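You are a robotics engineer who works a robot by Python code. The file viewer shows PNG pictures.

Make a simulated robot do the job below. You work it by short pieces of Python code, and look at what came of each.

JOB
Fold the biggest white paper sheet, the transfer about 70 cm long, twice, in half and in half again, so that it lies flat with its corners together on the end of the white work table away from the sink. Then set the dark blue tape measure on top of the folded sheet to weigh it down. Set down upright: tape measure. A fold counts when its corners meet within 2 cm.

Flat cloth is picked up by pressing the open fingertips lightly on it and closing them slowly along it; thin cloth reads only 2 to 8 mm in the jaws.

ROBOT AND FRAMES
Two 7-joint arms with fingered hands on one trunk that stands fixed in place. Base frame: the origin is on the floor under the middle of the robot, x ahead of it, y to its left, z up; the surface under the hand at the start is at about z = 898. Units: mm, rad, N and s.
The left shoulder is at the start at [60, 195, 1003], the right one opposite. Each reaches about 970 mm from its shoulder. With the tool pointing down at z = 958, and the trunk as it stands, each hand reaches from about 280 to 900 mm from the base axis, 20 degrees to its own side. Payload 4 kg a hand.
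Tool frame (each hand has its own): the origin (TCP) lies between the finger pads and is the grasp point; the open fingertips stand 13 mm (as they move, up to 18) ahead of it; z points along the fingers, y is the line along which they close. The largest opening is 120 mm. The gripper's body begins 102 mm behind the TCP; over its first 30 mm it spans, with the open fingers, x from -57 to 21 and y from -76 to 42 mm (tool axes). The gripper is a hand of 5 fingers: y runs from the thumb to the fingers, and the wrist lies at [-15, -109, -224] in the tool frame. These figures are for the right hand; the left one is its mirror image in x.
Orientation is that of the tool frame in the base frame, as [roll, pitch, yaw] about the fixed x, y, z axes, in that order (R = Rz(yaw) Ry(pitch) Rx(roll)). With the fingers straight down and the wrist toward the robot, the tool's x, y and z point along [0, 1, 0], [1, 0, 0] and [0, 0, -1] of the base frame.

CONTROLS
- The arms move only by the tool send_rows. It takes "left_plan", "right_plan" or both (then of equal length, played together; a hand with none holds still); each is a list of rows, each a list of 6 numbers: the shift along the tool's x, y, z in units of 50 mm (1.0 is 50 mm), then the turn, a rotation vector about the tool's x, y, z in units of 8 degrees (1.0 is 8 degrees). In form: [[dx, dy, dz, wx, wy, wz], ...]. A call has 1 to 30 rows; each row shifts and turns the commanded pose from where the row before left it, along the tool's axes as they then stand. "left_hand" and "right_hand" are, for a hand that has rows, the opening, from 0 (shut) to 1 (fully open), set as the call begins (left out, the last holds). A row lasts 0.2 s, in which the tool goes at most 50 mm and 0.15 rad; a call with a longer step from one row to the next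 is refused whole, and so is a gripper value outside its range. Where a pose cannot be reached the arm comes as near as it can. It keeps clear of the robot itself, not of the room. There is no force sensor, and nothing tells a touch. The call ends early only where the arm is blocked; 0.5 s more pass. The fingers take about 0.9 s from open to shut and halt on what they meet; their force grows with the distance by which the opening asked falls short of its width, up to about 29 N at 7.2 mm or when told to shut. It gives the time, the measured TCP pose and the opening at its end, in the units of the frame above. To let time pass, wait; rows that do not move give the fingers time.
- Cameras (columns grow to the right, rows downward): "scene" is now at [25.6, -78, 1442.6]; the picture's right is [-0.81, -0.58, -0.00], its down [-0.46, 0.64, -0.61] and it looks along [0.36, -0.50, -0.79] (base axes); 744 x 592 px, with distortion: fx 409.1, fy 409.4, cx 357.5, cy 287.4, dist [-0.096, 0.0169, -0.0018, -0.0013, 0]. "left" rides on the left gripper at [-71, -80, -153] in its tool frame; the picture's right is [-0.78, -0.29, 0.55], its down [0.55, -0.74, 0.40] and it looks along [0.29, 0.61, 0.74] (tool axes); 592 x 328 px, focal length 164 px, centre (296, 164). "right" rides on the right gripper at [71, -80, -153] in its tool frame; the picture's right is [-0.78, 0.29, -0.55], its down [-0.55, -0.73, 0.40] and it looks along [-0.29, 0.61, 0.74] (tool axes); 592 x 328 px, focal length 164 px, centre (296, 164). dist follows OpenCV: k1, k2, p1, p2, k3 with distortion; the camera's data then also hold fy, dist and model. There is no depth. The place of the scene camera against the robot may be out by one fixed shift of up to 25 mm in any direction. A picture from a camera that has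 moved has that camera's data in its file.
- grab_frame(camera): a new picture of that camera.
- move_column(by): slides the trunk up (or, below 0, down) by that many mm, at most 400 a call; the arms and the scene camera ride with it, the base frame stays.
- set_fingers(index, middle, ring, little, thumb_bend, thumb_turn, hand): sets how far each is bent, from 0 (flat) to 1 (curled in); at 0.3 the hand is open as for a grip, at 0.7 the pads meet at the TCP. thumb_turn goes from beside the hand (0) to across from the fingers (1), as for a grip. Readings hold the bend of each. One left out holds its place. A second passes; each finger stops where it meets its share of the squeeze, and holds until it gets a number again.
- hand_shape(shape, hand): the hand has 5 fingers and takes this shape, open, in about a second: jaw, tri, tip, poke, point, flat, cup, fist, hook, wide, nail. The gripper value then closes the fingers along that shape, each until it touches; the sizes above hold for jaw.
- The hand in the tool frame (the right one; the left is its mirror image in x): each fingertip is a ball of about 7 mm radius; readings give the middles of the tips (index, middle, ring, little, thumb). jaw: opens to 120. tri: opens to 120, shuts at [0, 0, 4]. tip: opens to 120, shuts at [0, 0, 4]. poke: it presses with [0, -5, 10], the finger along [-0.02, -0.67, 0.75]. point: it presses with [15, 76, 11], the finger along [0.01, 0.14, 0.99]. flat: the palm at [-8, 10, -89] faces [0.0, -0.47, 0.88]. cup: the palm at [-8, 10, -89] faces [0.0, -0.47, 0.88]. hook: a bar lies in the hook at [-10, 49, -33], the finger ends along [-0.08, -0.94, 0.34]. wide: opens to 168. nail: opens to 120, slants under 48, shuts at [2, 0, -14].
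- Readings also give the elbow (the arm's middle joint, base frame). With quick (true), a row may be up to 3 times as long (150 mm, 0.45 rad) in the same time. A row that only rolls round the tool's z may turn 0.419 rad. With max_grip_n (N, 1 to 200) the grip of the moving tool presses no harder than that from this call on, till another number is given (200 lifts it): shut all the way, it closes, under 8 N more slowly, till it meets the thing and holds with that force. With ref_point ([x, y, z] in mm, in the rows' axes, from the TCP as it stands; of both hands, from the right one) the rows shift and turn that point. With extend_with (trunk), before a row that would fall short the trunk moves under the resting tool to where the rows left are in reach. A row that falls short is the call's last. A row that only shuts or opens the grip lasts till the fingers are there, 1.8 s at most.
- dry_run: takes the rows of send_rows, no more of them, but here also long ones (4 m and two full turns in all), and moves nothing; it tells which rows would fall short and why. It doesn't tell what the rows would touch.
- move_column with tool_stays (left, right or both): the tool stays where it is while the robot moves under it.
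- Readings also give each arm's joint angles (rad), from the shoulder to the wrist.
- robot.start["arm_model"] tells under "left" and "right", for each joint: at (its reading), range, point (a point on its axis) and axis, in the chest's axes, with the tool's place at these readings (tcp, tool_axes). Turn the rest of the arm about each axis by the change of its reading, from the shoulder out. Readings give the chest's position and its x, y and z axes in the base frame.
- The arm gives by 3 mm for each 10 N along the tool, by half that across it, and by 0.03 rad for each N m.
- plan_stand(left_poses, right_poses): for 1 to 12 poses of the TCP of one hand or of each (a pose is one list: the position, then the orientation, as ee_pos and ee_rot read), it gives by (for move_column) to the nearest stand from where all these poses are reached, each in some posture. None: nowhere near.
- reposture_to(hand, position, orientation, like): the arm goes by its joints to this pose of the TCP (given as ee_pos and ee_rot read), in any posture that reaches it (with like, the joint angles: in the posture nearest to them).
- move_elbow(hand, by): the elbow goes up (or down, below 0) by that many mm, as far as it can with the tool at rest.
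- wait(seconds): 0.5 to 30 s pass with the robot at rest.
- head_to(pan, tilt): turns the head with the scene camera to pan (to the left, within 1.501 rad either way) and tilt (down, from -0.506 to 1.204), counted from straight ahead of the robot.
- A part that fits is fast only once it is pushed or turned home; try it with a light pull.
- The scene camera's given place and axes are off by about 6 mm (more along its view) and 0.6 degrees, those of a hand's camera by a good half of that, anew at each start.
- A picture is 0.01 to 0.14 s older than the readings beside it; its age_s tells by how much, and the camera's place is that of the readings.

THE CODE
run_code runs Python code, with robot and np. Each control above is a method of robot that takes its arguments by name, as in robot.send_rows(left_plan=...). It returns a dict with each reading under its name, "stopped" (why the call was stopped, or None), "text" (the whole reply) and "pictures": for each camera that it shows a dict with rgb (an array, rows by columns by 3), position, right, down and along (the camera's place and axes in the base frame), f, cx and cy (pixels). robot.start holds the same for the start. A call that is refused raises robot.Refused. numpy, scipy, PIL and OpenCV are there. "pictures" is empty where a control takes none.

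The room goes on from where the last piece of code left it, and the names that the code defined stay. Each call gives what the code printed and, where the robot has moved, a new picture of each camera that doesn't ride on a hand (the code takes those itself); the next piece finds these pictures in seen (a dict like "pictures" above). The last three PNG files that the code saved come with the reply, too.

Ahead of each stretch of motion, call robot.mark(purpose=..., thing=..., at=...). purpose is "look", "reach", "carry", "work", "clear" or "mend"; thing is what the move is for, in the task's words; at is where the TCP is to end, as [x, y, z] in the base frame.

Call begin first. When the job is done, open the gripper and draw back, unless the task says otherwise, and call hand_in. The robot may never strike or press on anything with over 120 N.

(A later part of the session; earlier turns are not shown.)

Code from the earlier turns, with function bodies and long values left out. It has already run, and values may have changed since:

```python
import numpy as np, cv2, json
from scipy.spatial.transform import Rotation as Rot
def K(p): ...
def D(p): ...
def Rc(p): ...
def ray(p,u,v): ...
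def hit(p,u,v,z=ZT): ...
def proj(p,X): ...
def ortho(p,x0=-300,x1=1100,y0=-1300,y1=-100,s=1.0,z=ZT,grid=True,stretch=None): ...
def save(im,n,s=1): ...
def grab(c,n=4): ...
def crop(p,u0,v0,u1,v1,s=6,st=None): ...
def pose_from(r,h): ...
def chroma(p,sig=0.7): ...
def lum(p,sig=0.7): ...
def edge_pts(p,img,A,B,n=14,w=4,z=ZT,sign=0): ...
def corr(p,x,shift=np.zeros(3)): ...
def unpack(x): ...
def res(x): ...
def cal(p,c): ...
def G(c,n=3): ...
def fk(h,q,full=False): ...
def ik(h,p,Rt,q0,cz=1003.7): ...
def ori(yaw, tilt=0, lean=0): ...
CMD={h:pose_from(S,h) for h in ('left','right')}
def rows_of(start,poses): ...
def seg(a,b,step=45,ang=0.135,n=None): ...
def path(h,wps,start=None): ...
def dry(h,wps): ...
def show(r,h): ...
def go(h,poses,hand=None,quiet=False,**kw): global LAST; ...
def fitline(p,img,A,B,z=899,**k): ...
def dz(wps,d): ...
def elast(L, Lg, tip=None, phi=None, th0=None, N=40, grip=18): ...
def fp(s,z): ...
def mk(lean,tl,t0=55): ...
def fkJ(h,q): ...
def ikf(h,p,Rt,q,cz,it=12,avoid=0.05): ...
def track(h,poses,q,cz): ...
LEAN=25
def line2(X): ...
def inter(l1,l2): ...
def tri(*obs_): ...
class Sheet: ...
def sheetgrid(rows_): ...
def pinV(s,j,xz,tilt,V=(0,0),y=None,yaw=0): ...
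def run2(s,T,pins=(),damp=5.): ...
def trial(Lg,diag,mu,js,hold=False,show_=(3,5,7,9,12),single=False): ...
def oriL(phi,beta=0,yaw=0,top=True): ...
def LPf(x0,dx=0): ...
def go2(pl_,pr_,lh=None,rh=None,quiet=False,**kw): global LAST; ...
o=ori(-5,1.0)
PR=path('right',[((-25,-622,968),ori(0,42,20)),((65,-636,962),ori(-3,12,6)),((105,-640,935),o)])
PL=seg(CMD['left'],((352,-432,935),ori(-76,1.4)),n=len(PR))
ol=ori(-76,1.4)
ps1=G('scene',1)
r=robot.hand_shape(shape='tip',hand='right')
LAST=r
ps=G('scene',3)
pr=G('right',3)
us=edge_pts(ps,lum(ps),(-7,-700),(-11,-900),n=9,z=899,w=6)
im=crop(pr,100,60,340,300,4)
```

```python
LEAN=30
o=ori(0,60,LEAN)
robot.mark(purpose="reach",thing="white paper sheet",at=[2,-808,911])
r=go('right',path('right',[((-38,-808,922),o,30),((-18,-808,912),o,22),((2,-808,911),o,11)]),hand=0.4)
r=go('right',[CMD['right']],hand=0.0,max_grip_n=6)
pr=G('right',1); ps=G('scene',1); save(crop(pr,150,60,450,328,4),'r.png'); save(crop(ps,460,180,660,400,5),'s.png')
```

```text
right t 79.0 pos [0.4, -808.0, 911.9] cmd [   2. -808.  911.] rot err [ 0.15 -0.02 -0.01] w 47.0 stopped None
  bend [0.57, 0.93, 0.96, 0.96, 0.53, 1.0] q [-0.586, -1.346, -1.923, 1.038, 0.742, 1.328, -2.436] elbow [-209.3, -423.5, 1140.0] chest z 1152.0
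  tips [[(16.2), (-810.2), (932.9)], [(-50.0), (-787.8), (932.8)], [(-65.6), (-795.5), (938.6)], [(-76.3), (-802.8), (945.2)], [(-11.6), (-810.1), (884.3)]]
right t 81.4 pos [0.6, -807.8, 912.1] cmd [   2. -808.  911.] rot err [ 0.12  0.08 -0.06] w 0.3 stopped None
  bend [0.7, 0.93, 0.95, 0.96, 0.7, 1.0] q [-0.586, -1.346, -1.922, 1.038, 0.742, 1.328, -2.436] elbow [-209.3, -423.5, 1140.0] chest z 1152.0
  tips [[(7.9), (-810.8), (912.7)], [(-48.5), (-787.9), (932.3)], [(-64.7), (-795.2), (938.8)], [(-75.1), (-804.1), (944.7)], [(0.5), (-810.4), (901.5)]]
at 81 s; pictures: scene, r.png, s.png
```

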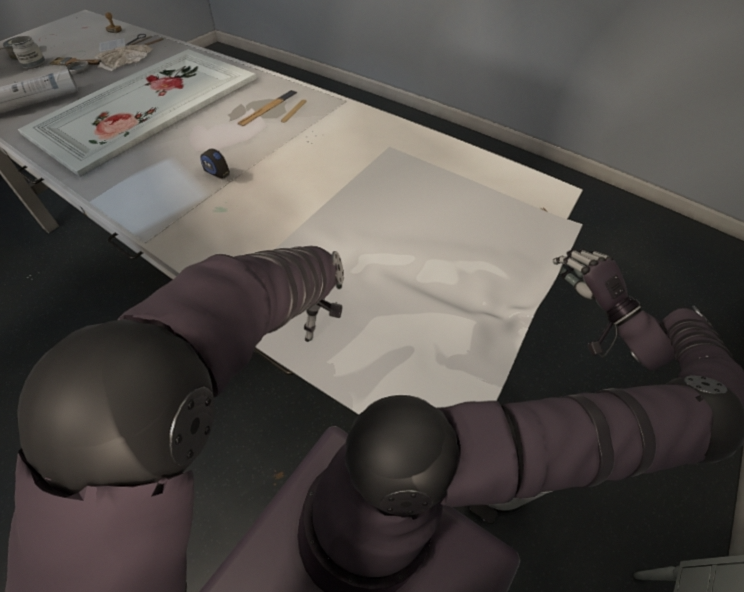

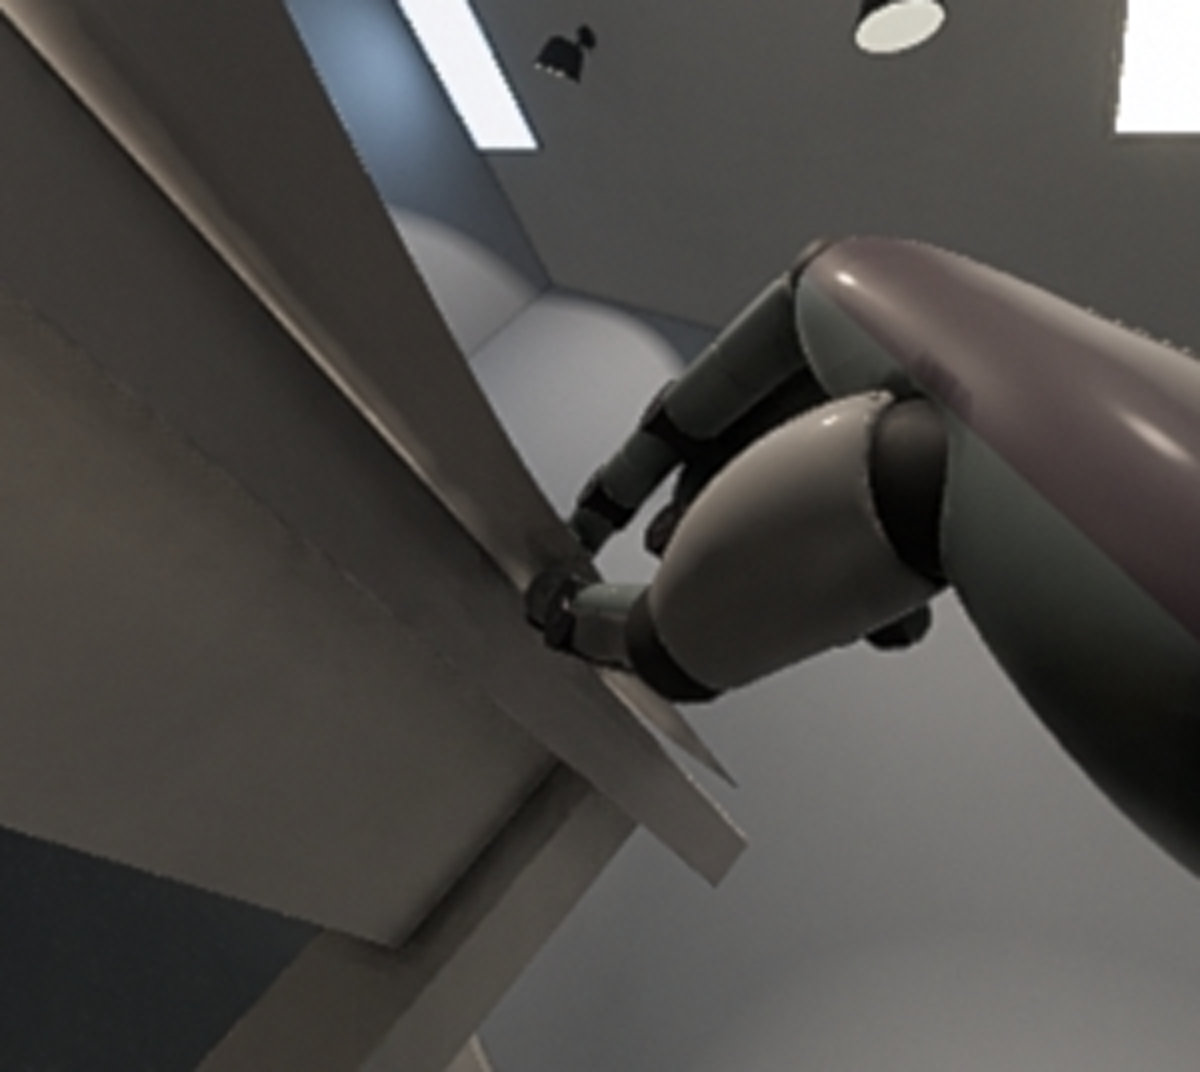

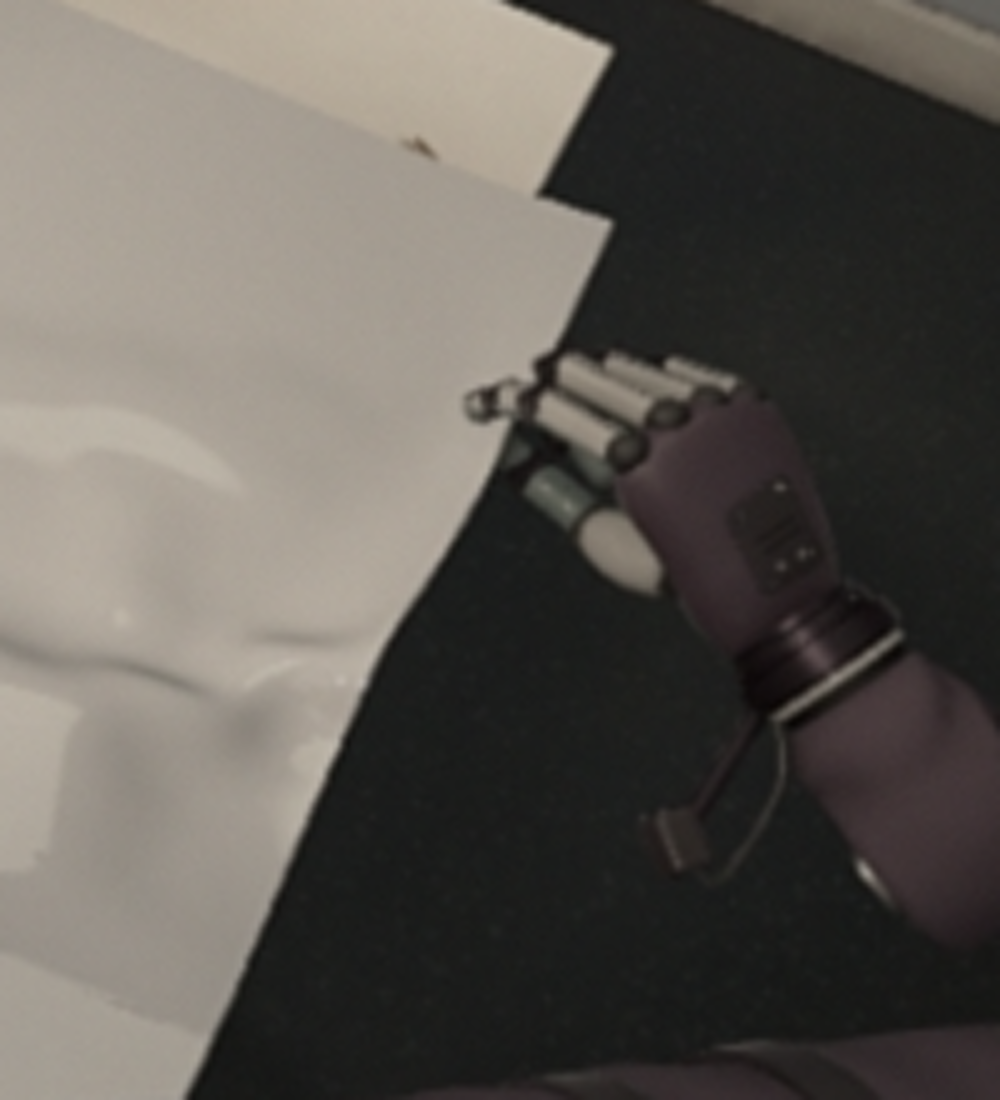

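```python
robot.mark(purpose="work",thing="white paper sheet",at=[188,-789,944])
PR=seg(CMD['right'],((20,-807,943),ori(0,47,LEAN)),n=3); PR+=seg(PR[-1],((188,-789,944),ori(-1,47,LEAN)),n=9)
PL=seg(CMD['left'],((359,-411.5,907),ori(-76,1.4)),n=3); PL+=seg(PL[-1],((535,-401,907),ori(-77.2,1.4)),n=9)
PL+=seg(PL[-1],((530,-392,950),ori(-77.2,1.4)),n=2)
r=go2(PL,PR)
pr=G('right',2); ps=G('scene',2); pl=G('left',2); save(pr['rgb'],'r.png',2); save(pl['rgb'],'l.png',2)
save(ortho(ps,50,850,-1050,-200,1,z=899,stretch=(100,200)),'o.png')
```

```text
left t 85.3 pos [530.4, -390.6, 951.1] cmd [ 530. -392.  950.] rot err [ 0.16  0.13 -0.49] w 116.0 stopped None
  bend [0.3, 0.3, 0.3, 0.3, 0.32, 0.97] q [-0.853, 1.279, 0.038, 1.0, 0.099, 0.539, -0.586] elbow [290.1, -30.2, 1306.6] chest z 1155.1
  tips [[(540.4), (-457.7), (946.6)], [(556.9), (-454.5), (947.6)], [(574.1), (-449.2), (952.3)], [(588.2), (-447.1), (970.7)], [(514.9), (-325.7), (948.7)]]
right t 85.3 pos [187.6, -790.0, 943.6] cmd [ 188. -789.  944.] rot err [ 0.35  0.09 -0.08] w 0.3 stopped None
  bend [0.7, 1.0, 1.0, 1.0, 0.7, 1.0] q [-0.599, -1.126, -1.806, 1.571, 0.876, 0.73, -2.697] elbow [-183.7, -444.4, 1218.8] chest z 1155.1
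  tips [[(192.9), (-792.1), (940.6)], [(137.8), (-761.8), (984.6)], [(125.4), (-770.7), (994.1)], [(116.1), (-779.8), (1001.7)], [(183.0), (-791.2), (932.4)]]
at 86 s; pictures: scene, r.png, l.png, o.png
```

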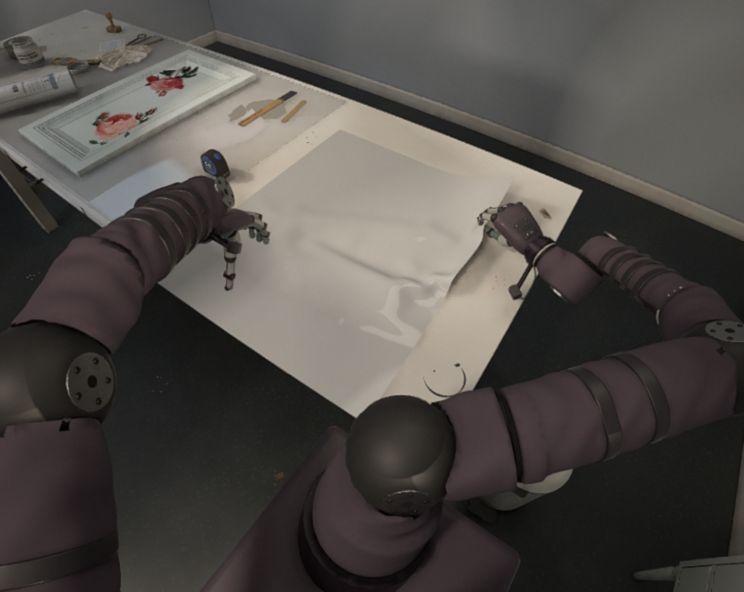

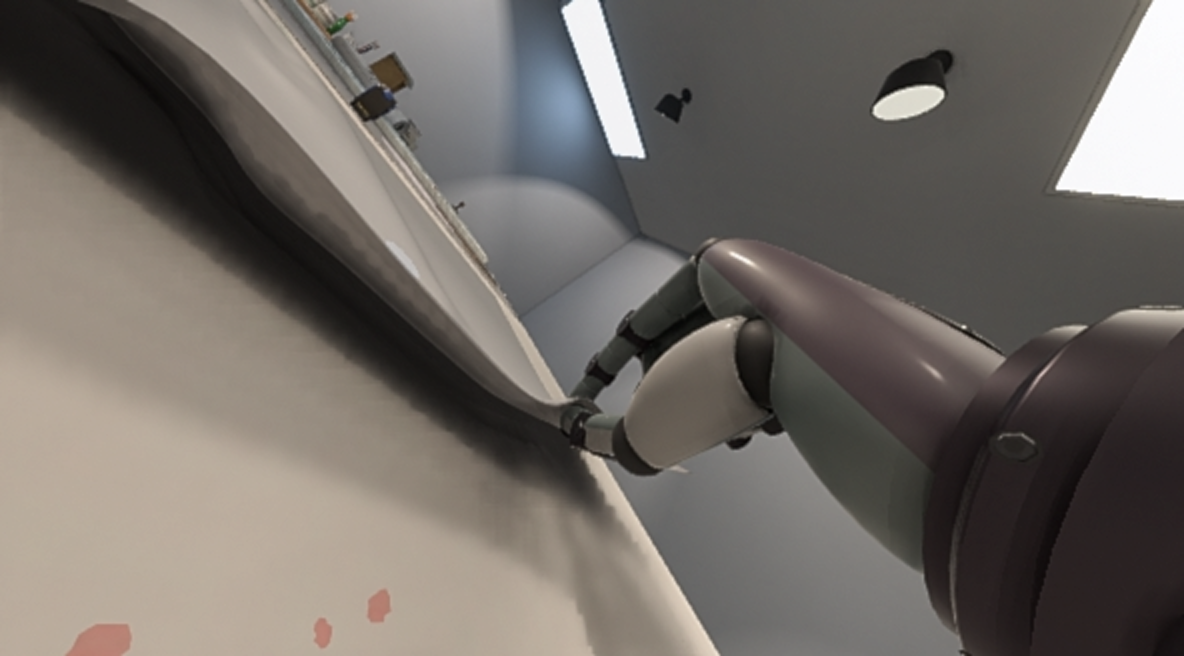

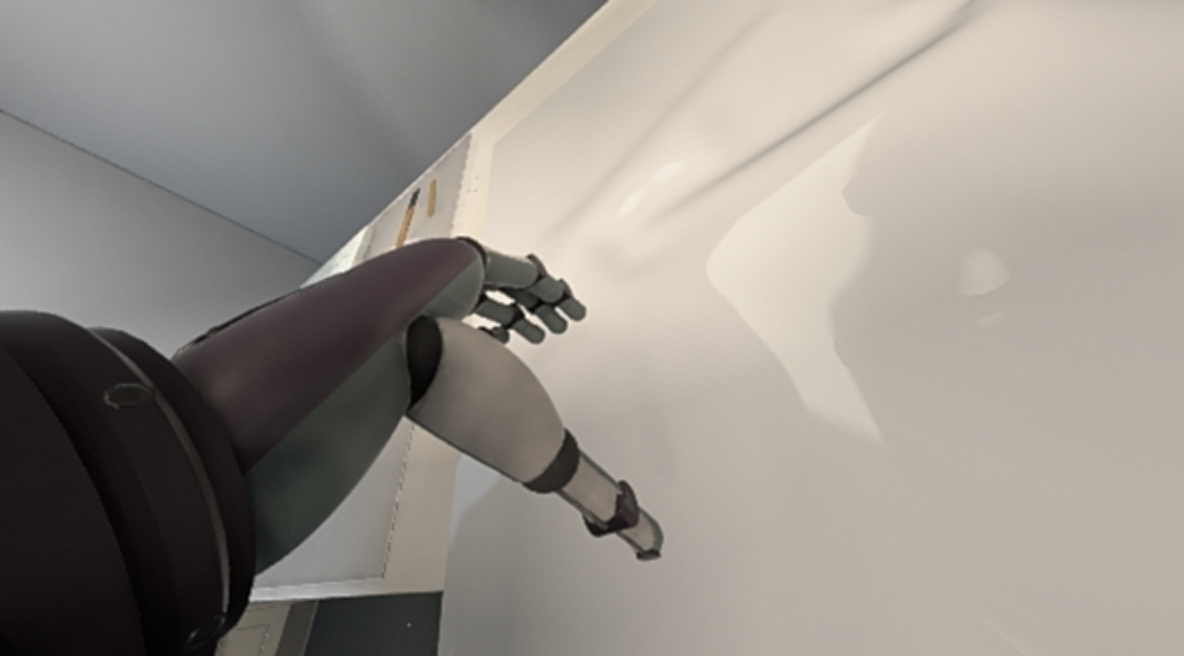

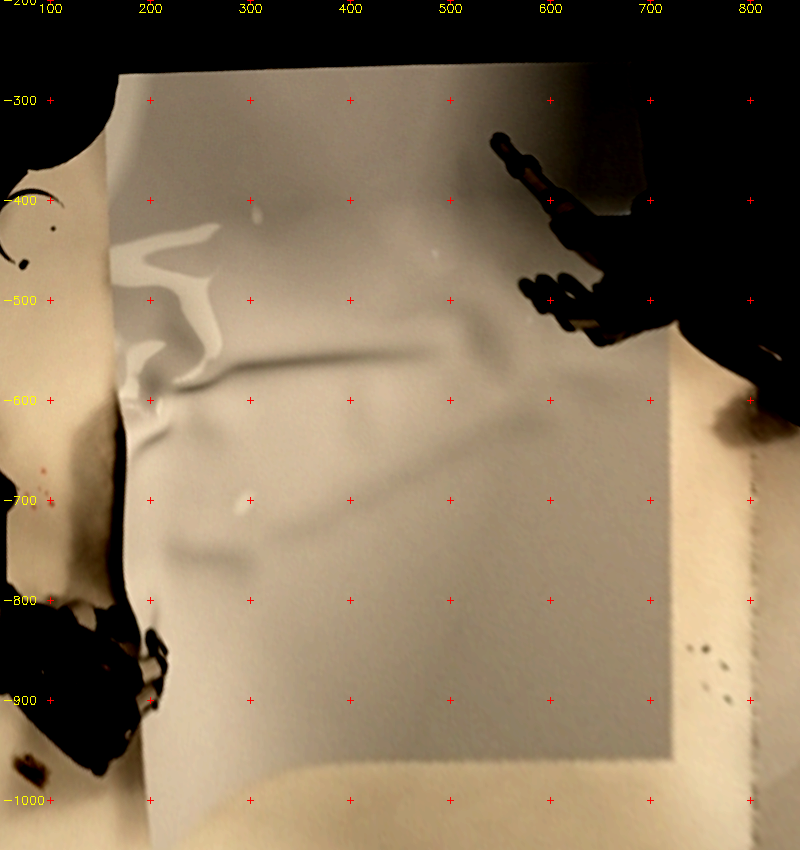

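```python
def matpt(x,z,th,s_from_tip,L):
    N=len(th); h=L/N; s=L-s_from_tip; sg=np.arange(N+1)*h
    return np.interp(s,sg,x),np.interp(s,sg,z),np.degrees(np.interp(s,sg[:-1]+h/2,th))
th=None; uL=100
seq=[(720,(187,38)),(720,(212,90)),(712,(232,140)),(685,(245,200)),(645,(255,262)),(600,(265,322)),(600,(300,295)),(600,(345,255)),(600,(395,215)),(600,(445,175)),(600,(490,135)),(600,(530,98)),(600,(562,60)),(600,(578,30))]
for Lg in (55,70):
  th=None
  for xE,(x_,z_) in seq:
    th,x,z,F=elast(545,Lg,(x_-xE,z_),None,th); a=matpt(x,z,th,uL-18,545)
    print(Lg,xE,x_,z_,'phi',round(np.degrees(th[-1])),'F',np.round(F),'left',np.round([a[0]+xE,a[1],a[2]]),'maxcurv deg/44',round(np.degrees(np.diff(th)).max()*44/13.6),'at u',round(563-np.diff(th).argmax()*13.6-13.6))
```

```text
55 720 187 38 phi 45 F [59. 36.] left [257.  -0.   5.] maxcurv deg/44 29 at u 73
55 720 212 90 phi 59 F [-48. 138.] left [263.  25.  38.] maxcurv deg/44 22 at u 128
55 712 232 140 phi 65 F [-79. 211.] left [272.  67.  54.] maxcurv deg/44 19 at u 196
55 685 245 200 phi 70 F [-87. 279.] left [276. 123.  64.] maxcurv deg/44 18 at u 250
55 645 255 262 phi 75 F [-80. 337.] left [278. 181.  72.] maxcurv deg/44 19 at u 318
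55 600 265 322 phi 79 F [-68. 389.] left [282. 240.  77.] maxcurv deg/44 20 at u 373
55 600 300 295 phi 89 F [ -2. 303.] left [301. 211.  89.] maxcurv deg/44 32 at u 318
55 600 345 255 phi 103 F [ 40. 218.] left [325. 174. 107.] maxcurv deg/44 49 at u 264
55 600 395 215 phi 115 F [ 53. 160.] left [355. 143. 126.] maxcurv deg/44 68 at u 250
55 600 445 175 phi 123 F [ 49. 127.] left [392. 112. 142.] maxcurv deg/44 84 at u 250
55 600 490 135 phi 126 F [ 32. 108.] left [432.  77. 152.] maxcurv deg/44 98 at u 250
55 600 530 98 phi 113 F [  3. 108.] left [484.  31. 148.] maxcurv deg/44 118 at u 277
55 600 562 60 phi 121 F [-5. 88.] left [505.   3. 161.] maxcurv deg/44 120 at u 291
55 600 578 30 phi 146 F [-1. 66.] left [503.  -1. 177.] maxcurv deg/44 117 at u 291
70 720 187 38 phi 42 F [162.   1.] left [257.   0.   7.] maxcurv deg/44 26 at u 73
70 720 212 90 phi 59 F [ -8. 116.] left [263.  26.  38.] maxcurv deg/44 22 at u 128
70 712 232 140 phi 65 F [-59. 198.] left [271.  67.  54.] maxcurv deg/44 18 at u 182
70 685 245 200 phi 71 F [-75. 271.] left [275. 122.  65.] maxcurv deg/44 17 at u 250
70 645 255 262 phi 76 F [-71. 331.] left [277. 181.  73.] maxcurv deg/44 17 at u 305
70 600 265 322 phi 80 F [-61. 383.] left [281. 240.  78.] maxcurv deg/44 18 at u 359
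70 600 300 295 phi 92 F [  8. 292.] left [298. 212.  91.] maxcurv deg/44 27 at u 305
70 600 345 255 phi 108 F [ 52. 202.] left [318. 177. 111.] maxcurv deg/44 40 at u 264
70 600 395 215 phi 125 F [ 67. 141.] left [344. 150. 131.] maxcurv deg/44 52 at u 250
70 600 445 175 phi 140 F [ 63. 105.] left [378. 126. 149.] maxcurv deg/44 63 at u 250
70 600 490 135 phi 151 F [51. 86.] left [415. 102. 164.] maxcurv deg/44 72 at u 250
70 600 530 98 phi 157 F [37. 80.] left [451.  75. 174.] maxcurv deg/44 80 at u 264
70 600 562 60 phi 161 F [20. 79.] left [482.  44. 182.] maxcurv deg/44 86 at u 277
70 600 578 30 phi 164 F [ 4. 81.] left [497.  20. 188.] maxcurv deg/44 90 at u 291
at 86 s; pictures: none, as the robot has not moved
```

```python
BETA=-38
def RP(x,z,phi,y=-791,yaw=0):
    o_=ori(yaw,90-phi,LEAN); return (np.array([x,y,899+z])-4.5*o_[:,2],o_)
def LPp(x,z,phi,y=-286,yaw=0):
    o_=oriL(phi,BETA,yaw); return (np.array([x,y,899+z])-4.5*o_[:,2],o_)
TR=[((200,65,52),(260,11,22)),((212,90,58),(264,26,38)),((233,140,65),(274,67,54)),((249,200,71),(281,122,65)),((262,262,76),(286,181,73)),((273,322,80),(290,240,78)),
    ((305,295,91),(304,212,90)),((348,255,106),(324,176,109)),((397,215,121),(350,147,129)),((445,175,134),(383,121,146)),((490,135,138),(421,93,160))]
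oL0=oriL(0,BETA); pin0=LPp(257,0,0); pre0=(pin0[0]-55*oL0[:,2],oL0)
print(np.degrees(Rot.from_matrix(CMD['left'][1].T@oL0).as_rotvec()))
mid=(np.array([420,-255,985.]),CMD['left'][1]@Rot.from_rotvec(0.55*Rot.from_matrix(CMD['left'][1].T@oL0).as_rotvec()).as_matrix())
mid2=(np.array([330,-222,930.]),CMD['left'][1]@Rot.from_rotvec(0.9*Rot.from_matrix(CMD['left'][1].T@oL0).as_rotvec()).as_matrix())
WL=[mid,mid2,pre0,pin0]+[LPp(*b) for a,b in TR]+[LPp(462,55,168),LPp(500,28,170)]
WR=[CMD['right']]*4+[RP(*a) for a,b in TR]+[RP(*TR[-1][0])]*2
d=robot.dry_run(left_plan=rows_of(CMD['left'],WL),right_plan=rows_of(CMD['right'],WR)); print(d['text'])
q=np.array(LAST['left_joint angles'])
for i,(p_,o_) in enumerate(path('left',WL)):
    q,e,pts=ikf('left',p_,o_,q,1153,7)
    if i%4==0: print(p_.round(),q.round(2),round(e,1),pts[[3,5]].round().tolist(),'idx',(p_+o_@[0,67,5]).round(),'th',(p_+o_@[0,-67,2]).round(),'cam',(p_+o_@[-71,-80,-153]).round())
```

```text
[ 46.6994 -95.9745 -98.3487]
every row is in reach
left fingertips at the last pose, as now bent (base frame): [[483.0, -288.0, 993.0], [496.0, -278.0, 997.0], [506.0, -264.0, 998.0], [507.0, -240.0, 999.0], [509.0, -282.0, 862.0]]
right fingertips at the last pose, as now bent (base frame): [[490.0, -791.0, 1031.0], [538.0, -761.0, 1083.0], [549.0, -770.0, 1095.0], [557.0, -780.0, 1103.0], [482.0, -791.0, 1041.0]]
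[ 520. -380.  953.] [-0.86  1.27  0.02  1.    0.13  0.6  -0.49] 0.0 [[286.0, -29.0, 1308.0], [521.0, -270.0, 1177.0]] idx [ 540. -443.  947.] th [ 500. -316.  953.] cam [ 442. -324. 1113.]
[ 480. -330.  966.] [-0.85  1.18 -0.06  1.11  0.26  0.77 -0.14] 0.0 [[285.0, -10.0, 1334.0], [530.0, -231.0, 1189.0]] idx [ 515. -383.  944.] th [ 442. -276.  981.] cam [ 453. -307. 1149.]
[ 440. -280.  979.] [-0.81  1.08 -0.1   1.26  0.41  0.9   0.16] 0.0 [[290.0, 20.0, 1358.0], [536.0, -174.0, 1183.0]] idx [ 479. -318.  939.] th [ 396. -243. 1013.] cam [ 477. -271. 1161.]
[ 394. -246.  969.] [-0.75  1.03 -0.13  1.45  0.59  0.94  0.4 ] 0.0 [[298.0, 45.0, 1369.0], [521.0, -118.0, 1141.0]] idx [ 425. -268.  914.] th [ 357. -226. 1022.] cam [ 491. -228. 1128.]
[ 343. -227.  938.] [-0.67  1.03 -0.11  1.66  0.81  0.91  0.57] 0.0 [[314.0, 63.0, 1361.0], [478.0, -67.0, 1072.0]] idx [ 357. -236.  873.] th [ 324. -222. 1002.] cam [ 481. -180. 1055.]
[ 277. -261.  899.] [-0.64  1.12 -0.02  1.79  1.06  0.78  0.66] 0.0 [[329.0, 49.0, 1332.0], [403.0, -75.0, 1008.0]] idx [ 274. -265.  832.] th [ 275. -262.  966.] cam [ 427. -184.  979.]
[ 263. -282.  909.] [-0.59  1.27  0.02  1.63  1.04  1.06  0.9 ] 0.0 [[349.0, 37.0, 1284.0], [420.0, -97.0, 962.0]] idx [ 235. -286.  848.] th [ 287. -284.  972.] cam [ 432. -206.  927.]
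[ 269. -282.  937.] [-0.5   1.36  0.06  1.53  1.06  1.32  1.13] 0.0 [[368.0, 47.0, 1247.0], [435.0, -97.0, 929.0]] idx [ 221. -286.  890.] th [ 314. -284.  986.] cam [ 433. -206.  892.]
[ 282. -282. 1018.] [-0.43  1.31  0.14  1.56  1.15  1.52  1.39] 0.0 [[375.0, 72.0, 1258.0], [434.0, -97.0, 950.0]] idx [ 220. -286.  993.] th [ 342. -284. 1048.] cam [ 418. -206.  916.]
[ 291. -282. 1136.] [-0.41  1.1   0.23  1.69  1.3   1.58  1.63] 0.0 [[361.0, 108.0, 1319.0], [423.0, -97.0, 1036.0]] idx [ 224. -286. 1125.] th [ 356. -284. 1151.] cam [ 400. -206. 1006.]
[ 317. -282. 1084.] [-0.28  1.35  0.28  1.63  1.41  1.7   1.77] 0.0 [[395.0, 107.0, 1228.0], [395.0, -97.0, 938.0]] idx [ 252. -286. 1102.] th [ 382. -284. 1071.] cam [ 362. -206.  920.]
[ 348. -282. 1044.] [-0.14  1.55  0.36  1.62  1.54  1.73  1.99] 0.0 [[407.0, 126.0, 1148.0], [353.0, -97.0, 878.0]] idx [ 298. -286. 1088.] th [ 401. -284. 1003.] cam [ 316. -206.  877.]
[ 400. -282. 1005.] [-0.01  1.68  0.43  1.59  1.68  1.69  2.26] 0.0 [[406.0, 154.0, 1092.0], [337.0, -97.0, 851.0]] idx [ 372. -286. 1066.] th [ 431. -284.  946.] cam [ 302. -206.  865.]
[ 478. -282.  940.] [0.06 1.78 0.43 1.4  1.8  1.62 2.58] 0.0 [[397.0, 163.0, 1050.0], [375.0, -97.0, 809.0]] idx [ 469. -286. 1006.] th [ 492. -284.  874.] cam [ 346. -206.  833.]
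at 88 s; pictures: scene
```

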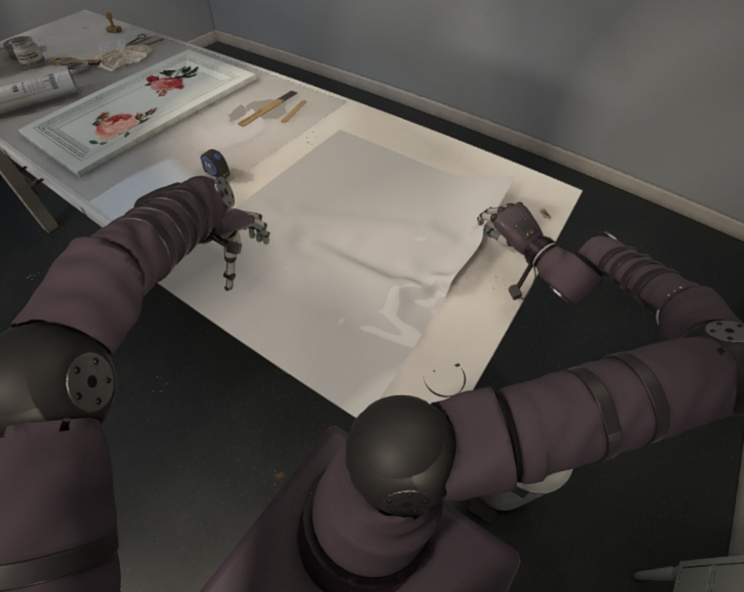

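```python
robot.mark(purpose="reach",thing="white paper sheet",at=pin0[0].round().tolist())
r=robot.hand_shape(shape='tip',hand='left')
mid=(np.array([425,-235,995.]),mid[1]); mid2=(np.array([335,-212,930.]),mid2[1])
r=go('left',path('left',[mid,mid2,pre0]),hand=0.4)
ps=G('scene',2); pl=G('left',2); save(pl['rgb'],'l.png',2)
```

```text
left t 93.9 pos [292.7, -240.2, 900.3] cmd [ 293.6 -239.1  899. ] rot err [-0.01 -0.21  0.29] w 47.5 stopped None
  bend [0.54, 0.93, 0.95, 0.96, 0.54, 1.0] q [-0.62, 1.101, -0.073, 1.798, 1.056, 0.833, 0.625] elbow [331.5, 60.8, 1336.8] chest z 1152.5
  tips [[(289.5), (-245.1), (870.5)], [(319.9), (-190.3), (907.6)], [(314.2), (-174.1), (910.4)], [(307.3), (-159.1), (911.1)], [(291.1), (-242.9), (932.2)]]
at 94 s; pictures: scene, l.png
```

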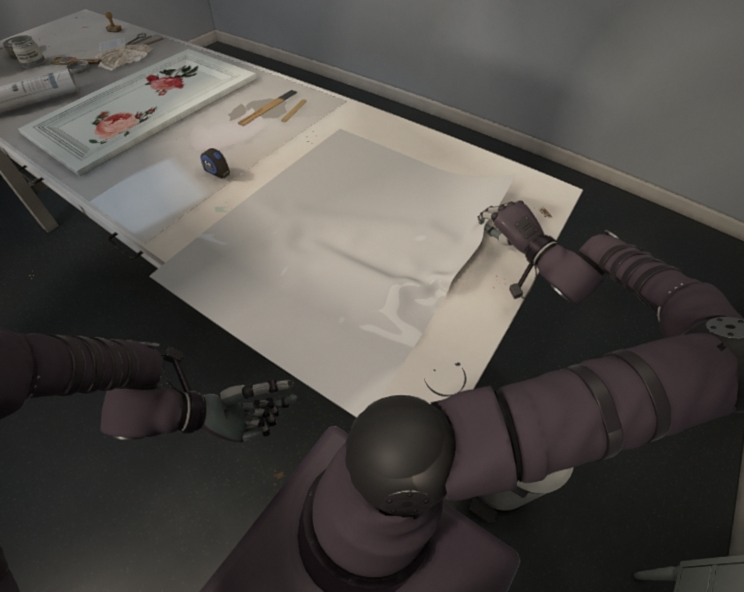

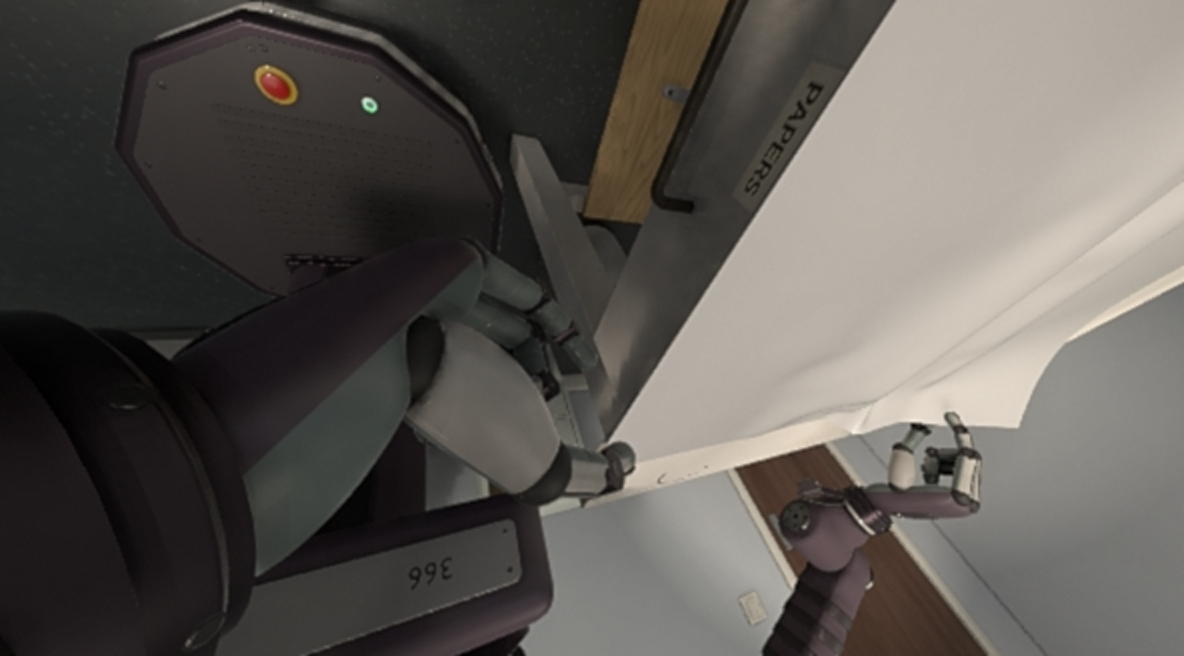

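```python
Xs=fitline(ps,lum(ps),(200,-274),(320,-270),n=5); Xl=fitline(pl,lum(pl),(220,-273),(330,-270),n=5,w=6); print(Xs.round(1).tolist(),Xl.round(1).tolist())
print('B',hit(ps,150,275.5,899).round(1))
ye=np.interp(257,Xs[:,0],Xs[:,1]); yl=np.interp(257,Xl[:,0],Xl[:,1]); print(ye,yl)
if abs(ye-yl)<6 and abs(ye+272)<4:
    pin0=LPp(258,-1,0,y=-288)
    r=go('left',path('left',[(pin0[0]-12*oL0[:,2],oL0,25),(pin0[0],oL0,12)]))
    r=go('left',[CMD['left']],hand=0.0,max_grip_n=6)
    pl=G('left',1); save(crop(pl,200,100,500,300,4),'l.png')
```

```text
[[199.8, -271.8], [229.8, -270.8], [259.7, -269.8], [289.7, -268.7], [319.7, -267.7]] [[220.8, -272.4], [253.3, -266.8], [280.6, -265.5], [307.2, -264.9], [334.0, -263.9]]
B [ 710.3 -259.9  899. ]
-269.8618672568577 -266.59456555161324
left t 94.9 pos [260.2, -283.9, 897.3] cmd [ 260.8 -284.5  898. ] rot err [-0.01 -0.04  0.17] w 47.5 stopped None
  bend [0.54, 0.93, 0.95, 0.96, 0.54, 1.0] q [-0.684, 1.138, -0.01, 1.782, 1.114, 0.756, 0.649] elbow [321.7, 35.7, 1333.9] chest z 1152.5
  tips [[(256.9), (-288.7), (867.5)], [(287.5), (-234.1), (904.6)], [(281.9), (-217.9), (907.4)], [(275.1), (-202.8), (908.2)], [(258.7), (-286.7), (929.2)]]
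left t 97.1 pos [260.2, -283.7, 897.3] cmd [ 260.8 -284.5  898. ] rot err [-0.01  0.08  0.17] w 0.0 stopped None
  bend [0.7, 0.93, 0.95, 0.96, 0.7, 1.0] q [-0.684, 1.138, -0.01, 1.784, 1.114, 0.756, 0.649] elbow [319.0, 32.3, 1333.4] chest z 1152.5
  tips [[(255.3), (-289.5), (893.9)], [(287.6), (-233.9), (904.6)], [(282.0), (-217.7), (907.4)], [(275.3), (-202.6), (908.2)], [(256.8), (-287.9), (908.0)]]
at 97 s; pictures: scene, l.png
```

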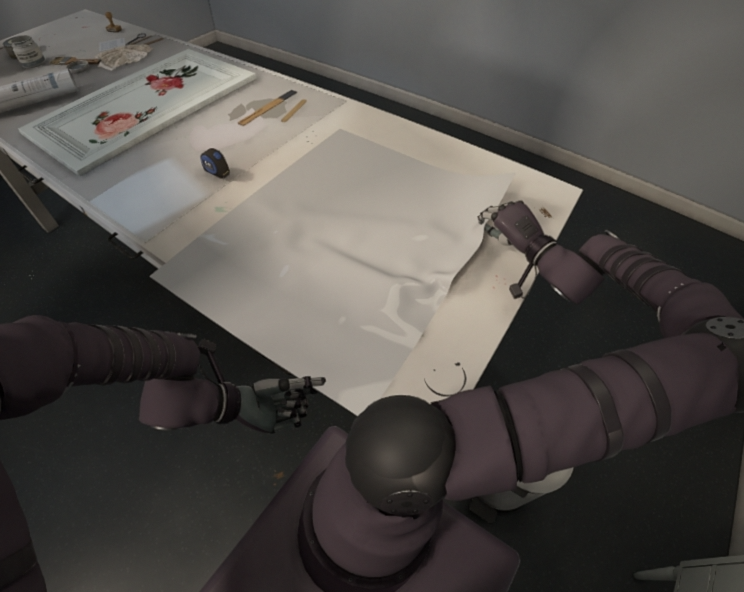

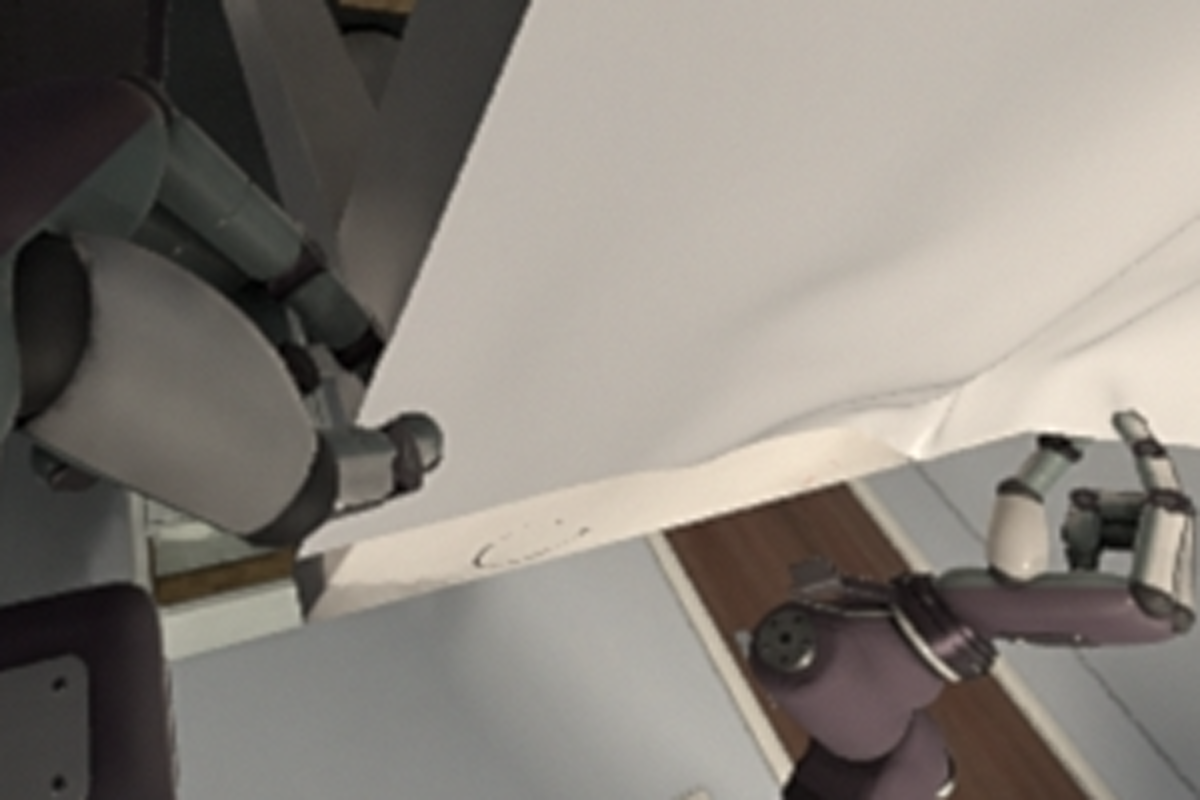

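```python
def both(steps,n=3,yR=-794,yL=-287,yaw=0):
    PL=[];PR=[]; cl,cr=CMD['left'],CMD['right']
    for k,(a,b) in enumerate(steps):
        ra=a if isinstance(a[0],np.ndarray) else RP(*a,y=yR,yaw=yaw); lb=b if isinstance(b[0],np.ndarray) else LPp(*b,y=yL,yaw=yaw)
        m=max(n,len(seg(cl,lb,40,0.13)),len(seg(cr,ra,40,0.13)))
        PL+=seg(cl,lb,n=m); PR+=seg(cr,ra,n=m); cl,cr=lb,ra
    return PL,PR
robot.mark(purpose="work",thing="white paper sheet",at=[490,-794,1034])
r=go2(*both(TR[:4],2))
def look(n=1):
    global ps,pl,pr
    ps=G('scene',n); pl=G('left',n); pr=G('right',n)
    save(np.vstack([cv2.resize(q['rgb'],None,fx=1.7,fy=1.7,interpolation=cv2.INTER_CUBIC) for q in (pl,pr)]),'h.png')
look()
```

```text
left t 100.4 pos [283.0, -282.0, 1020.2] cmd [ 282.2 -283.5 1018.5] rot err [-0.01 -0.3   0.44] w 0.0 stopped None
  bend [0.71, 1.0, 1.0, 1.0, 0.69, 1.0] q [-0.452, 1.293, 0.115, 1.573, 1.176, 1.531, 1.374] elbow [373.0, 69.1, 1264.5] chest z 1152.1
  tips [[(279.6), (-287.4), (1022.3)], [(302.6), (-221.3), (990.1)], [(301.1), (-204.6), (996.6)], [(298.7), (-192.6), (1003.6)], [(292.2), (-285.4), (1028.5)]]
right t 100.4 pos [249.2, -791.8, 1102.2] cmd [ 247.7 -791.8 1102.7] rot err [ 0.25 -0.01 -0.06] w 0.3 stopped None
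  bend [0.7, 1.0, 1.0, 1.0, 0.7, 1.0] q [-0.557, -0.307, -1.777, 1.623, 0.909, 0.616, -2.229] elbow [-15.8, -393.8, 1435.9] chest z 1152.1
  tips [[(254.1), (-794.0), (1098.5)], [(224.0), (-764.4), (1161.9)], [(217.6), (-773.5), (1176.0)], [(213.1), (-782.7), (1187.1)], [(240.2), (-794.4), (1095.1)]]
at 101 s; pictures: scene, h.png
```

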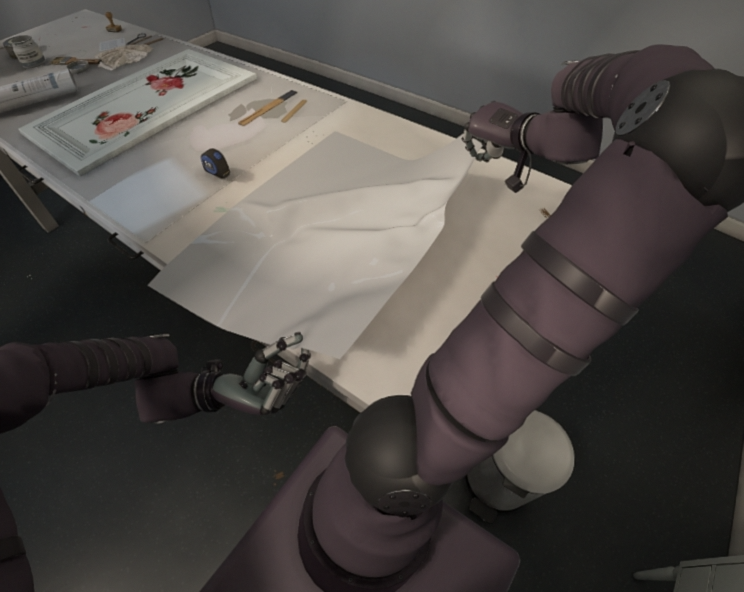

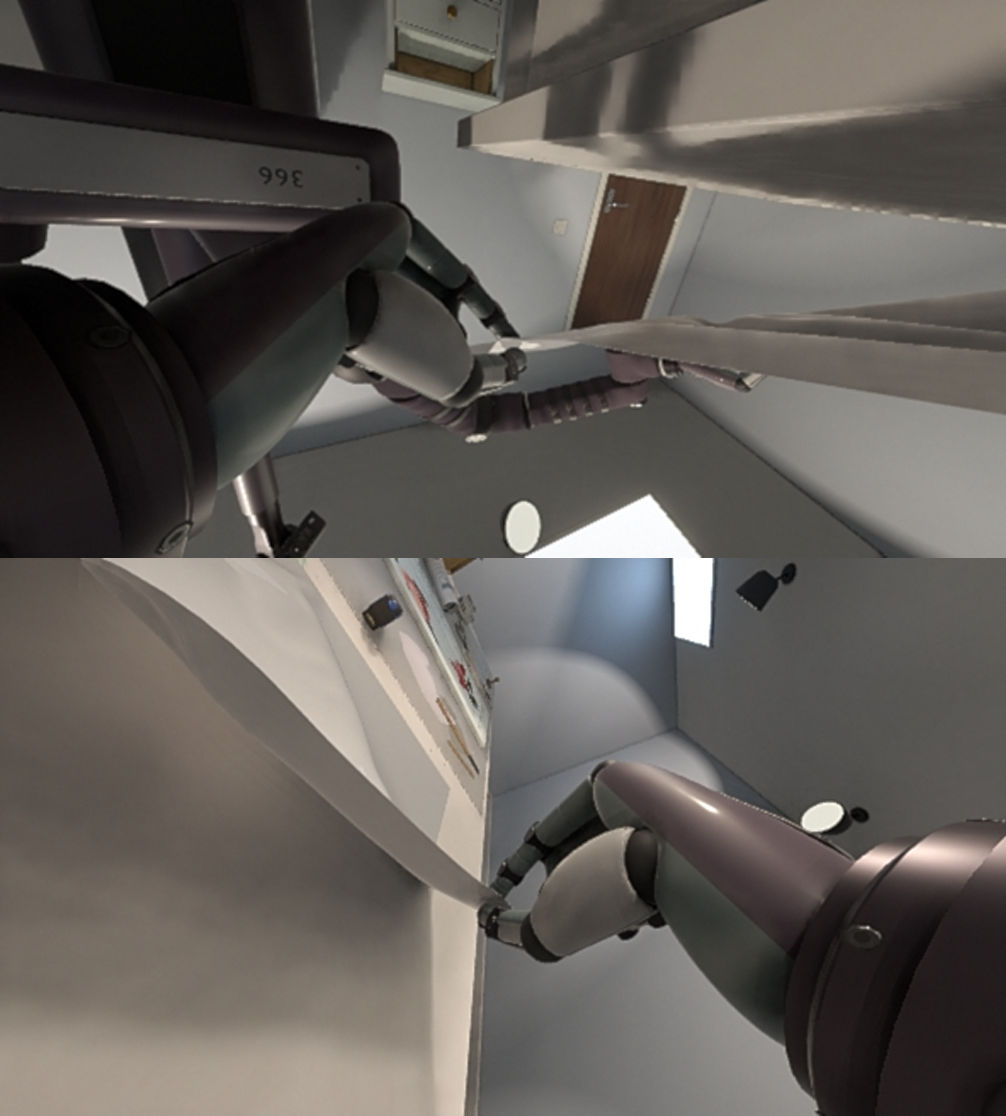

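```python
look(3)
save(crop(ps,130,100,540,430,3,(70,210)),'s.png')
print('B',hit(ps,148,285,899),'C',hit(ps,336.5,131.5,899))
def hity(p,u,v,y):
    d=ray(p,u,v); o_=np.array(p['position'],float); return o_+d*(y-o_[1])/d[1]
for uv in [(148,285),(180,305),(220,328),(250,339),(335,366)]: print(uv,hity(ps,*uv,-265).round())
save(crop(pl,260,60,592,280,4),'l.png')
```

```text
B [ 693.3327 -240.9926  899.    ] C [ 719.5003 -939.8896  899.    ]
(148, 285) [ 788. -265.  801.]
(180, 305) [ 648. -265.  835.]
(220, 328) [ 500. -265.  880.]
(250, 339) [ 399. -265.  940.]
(335, 366) [ 200. -265. 1069.]
at 101 s; pictures: h.png, s.png, l.png
```

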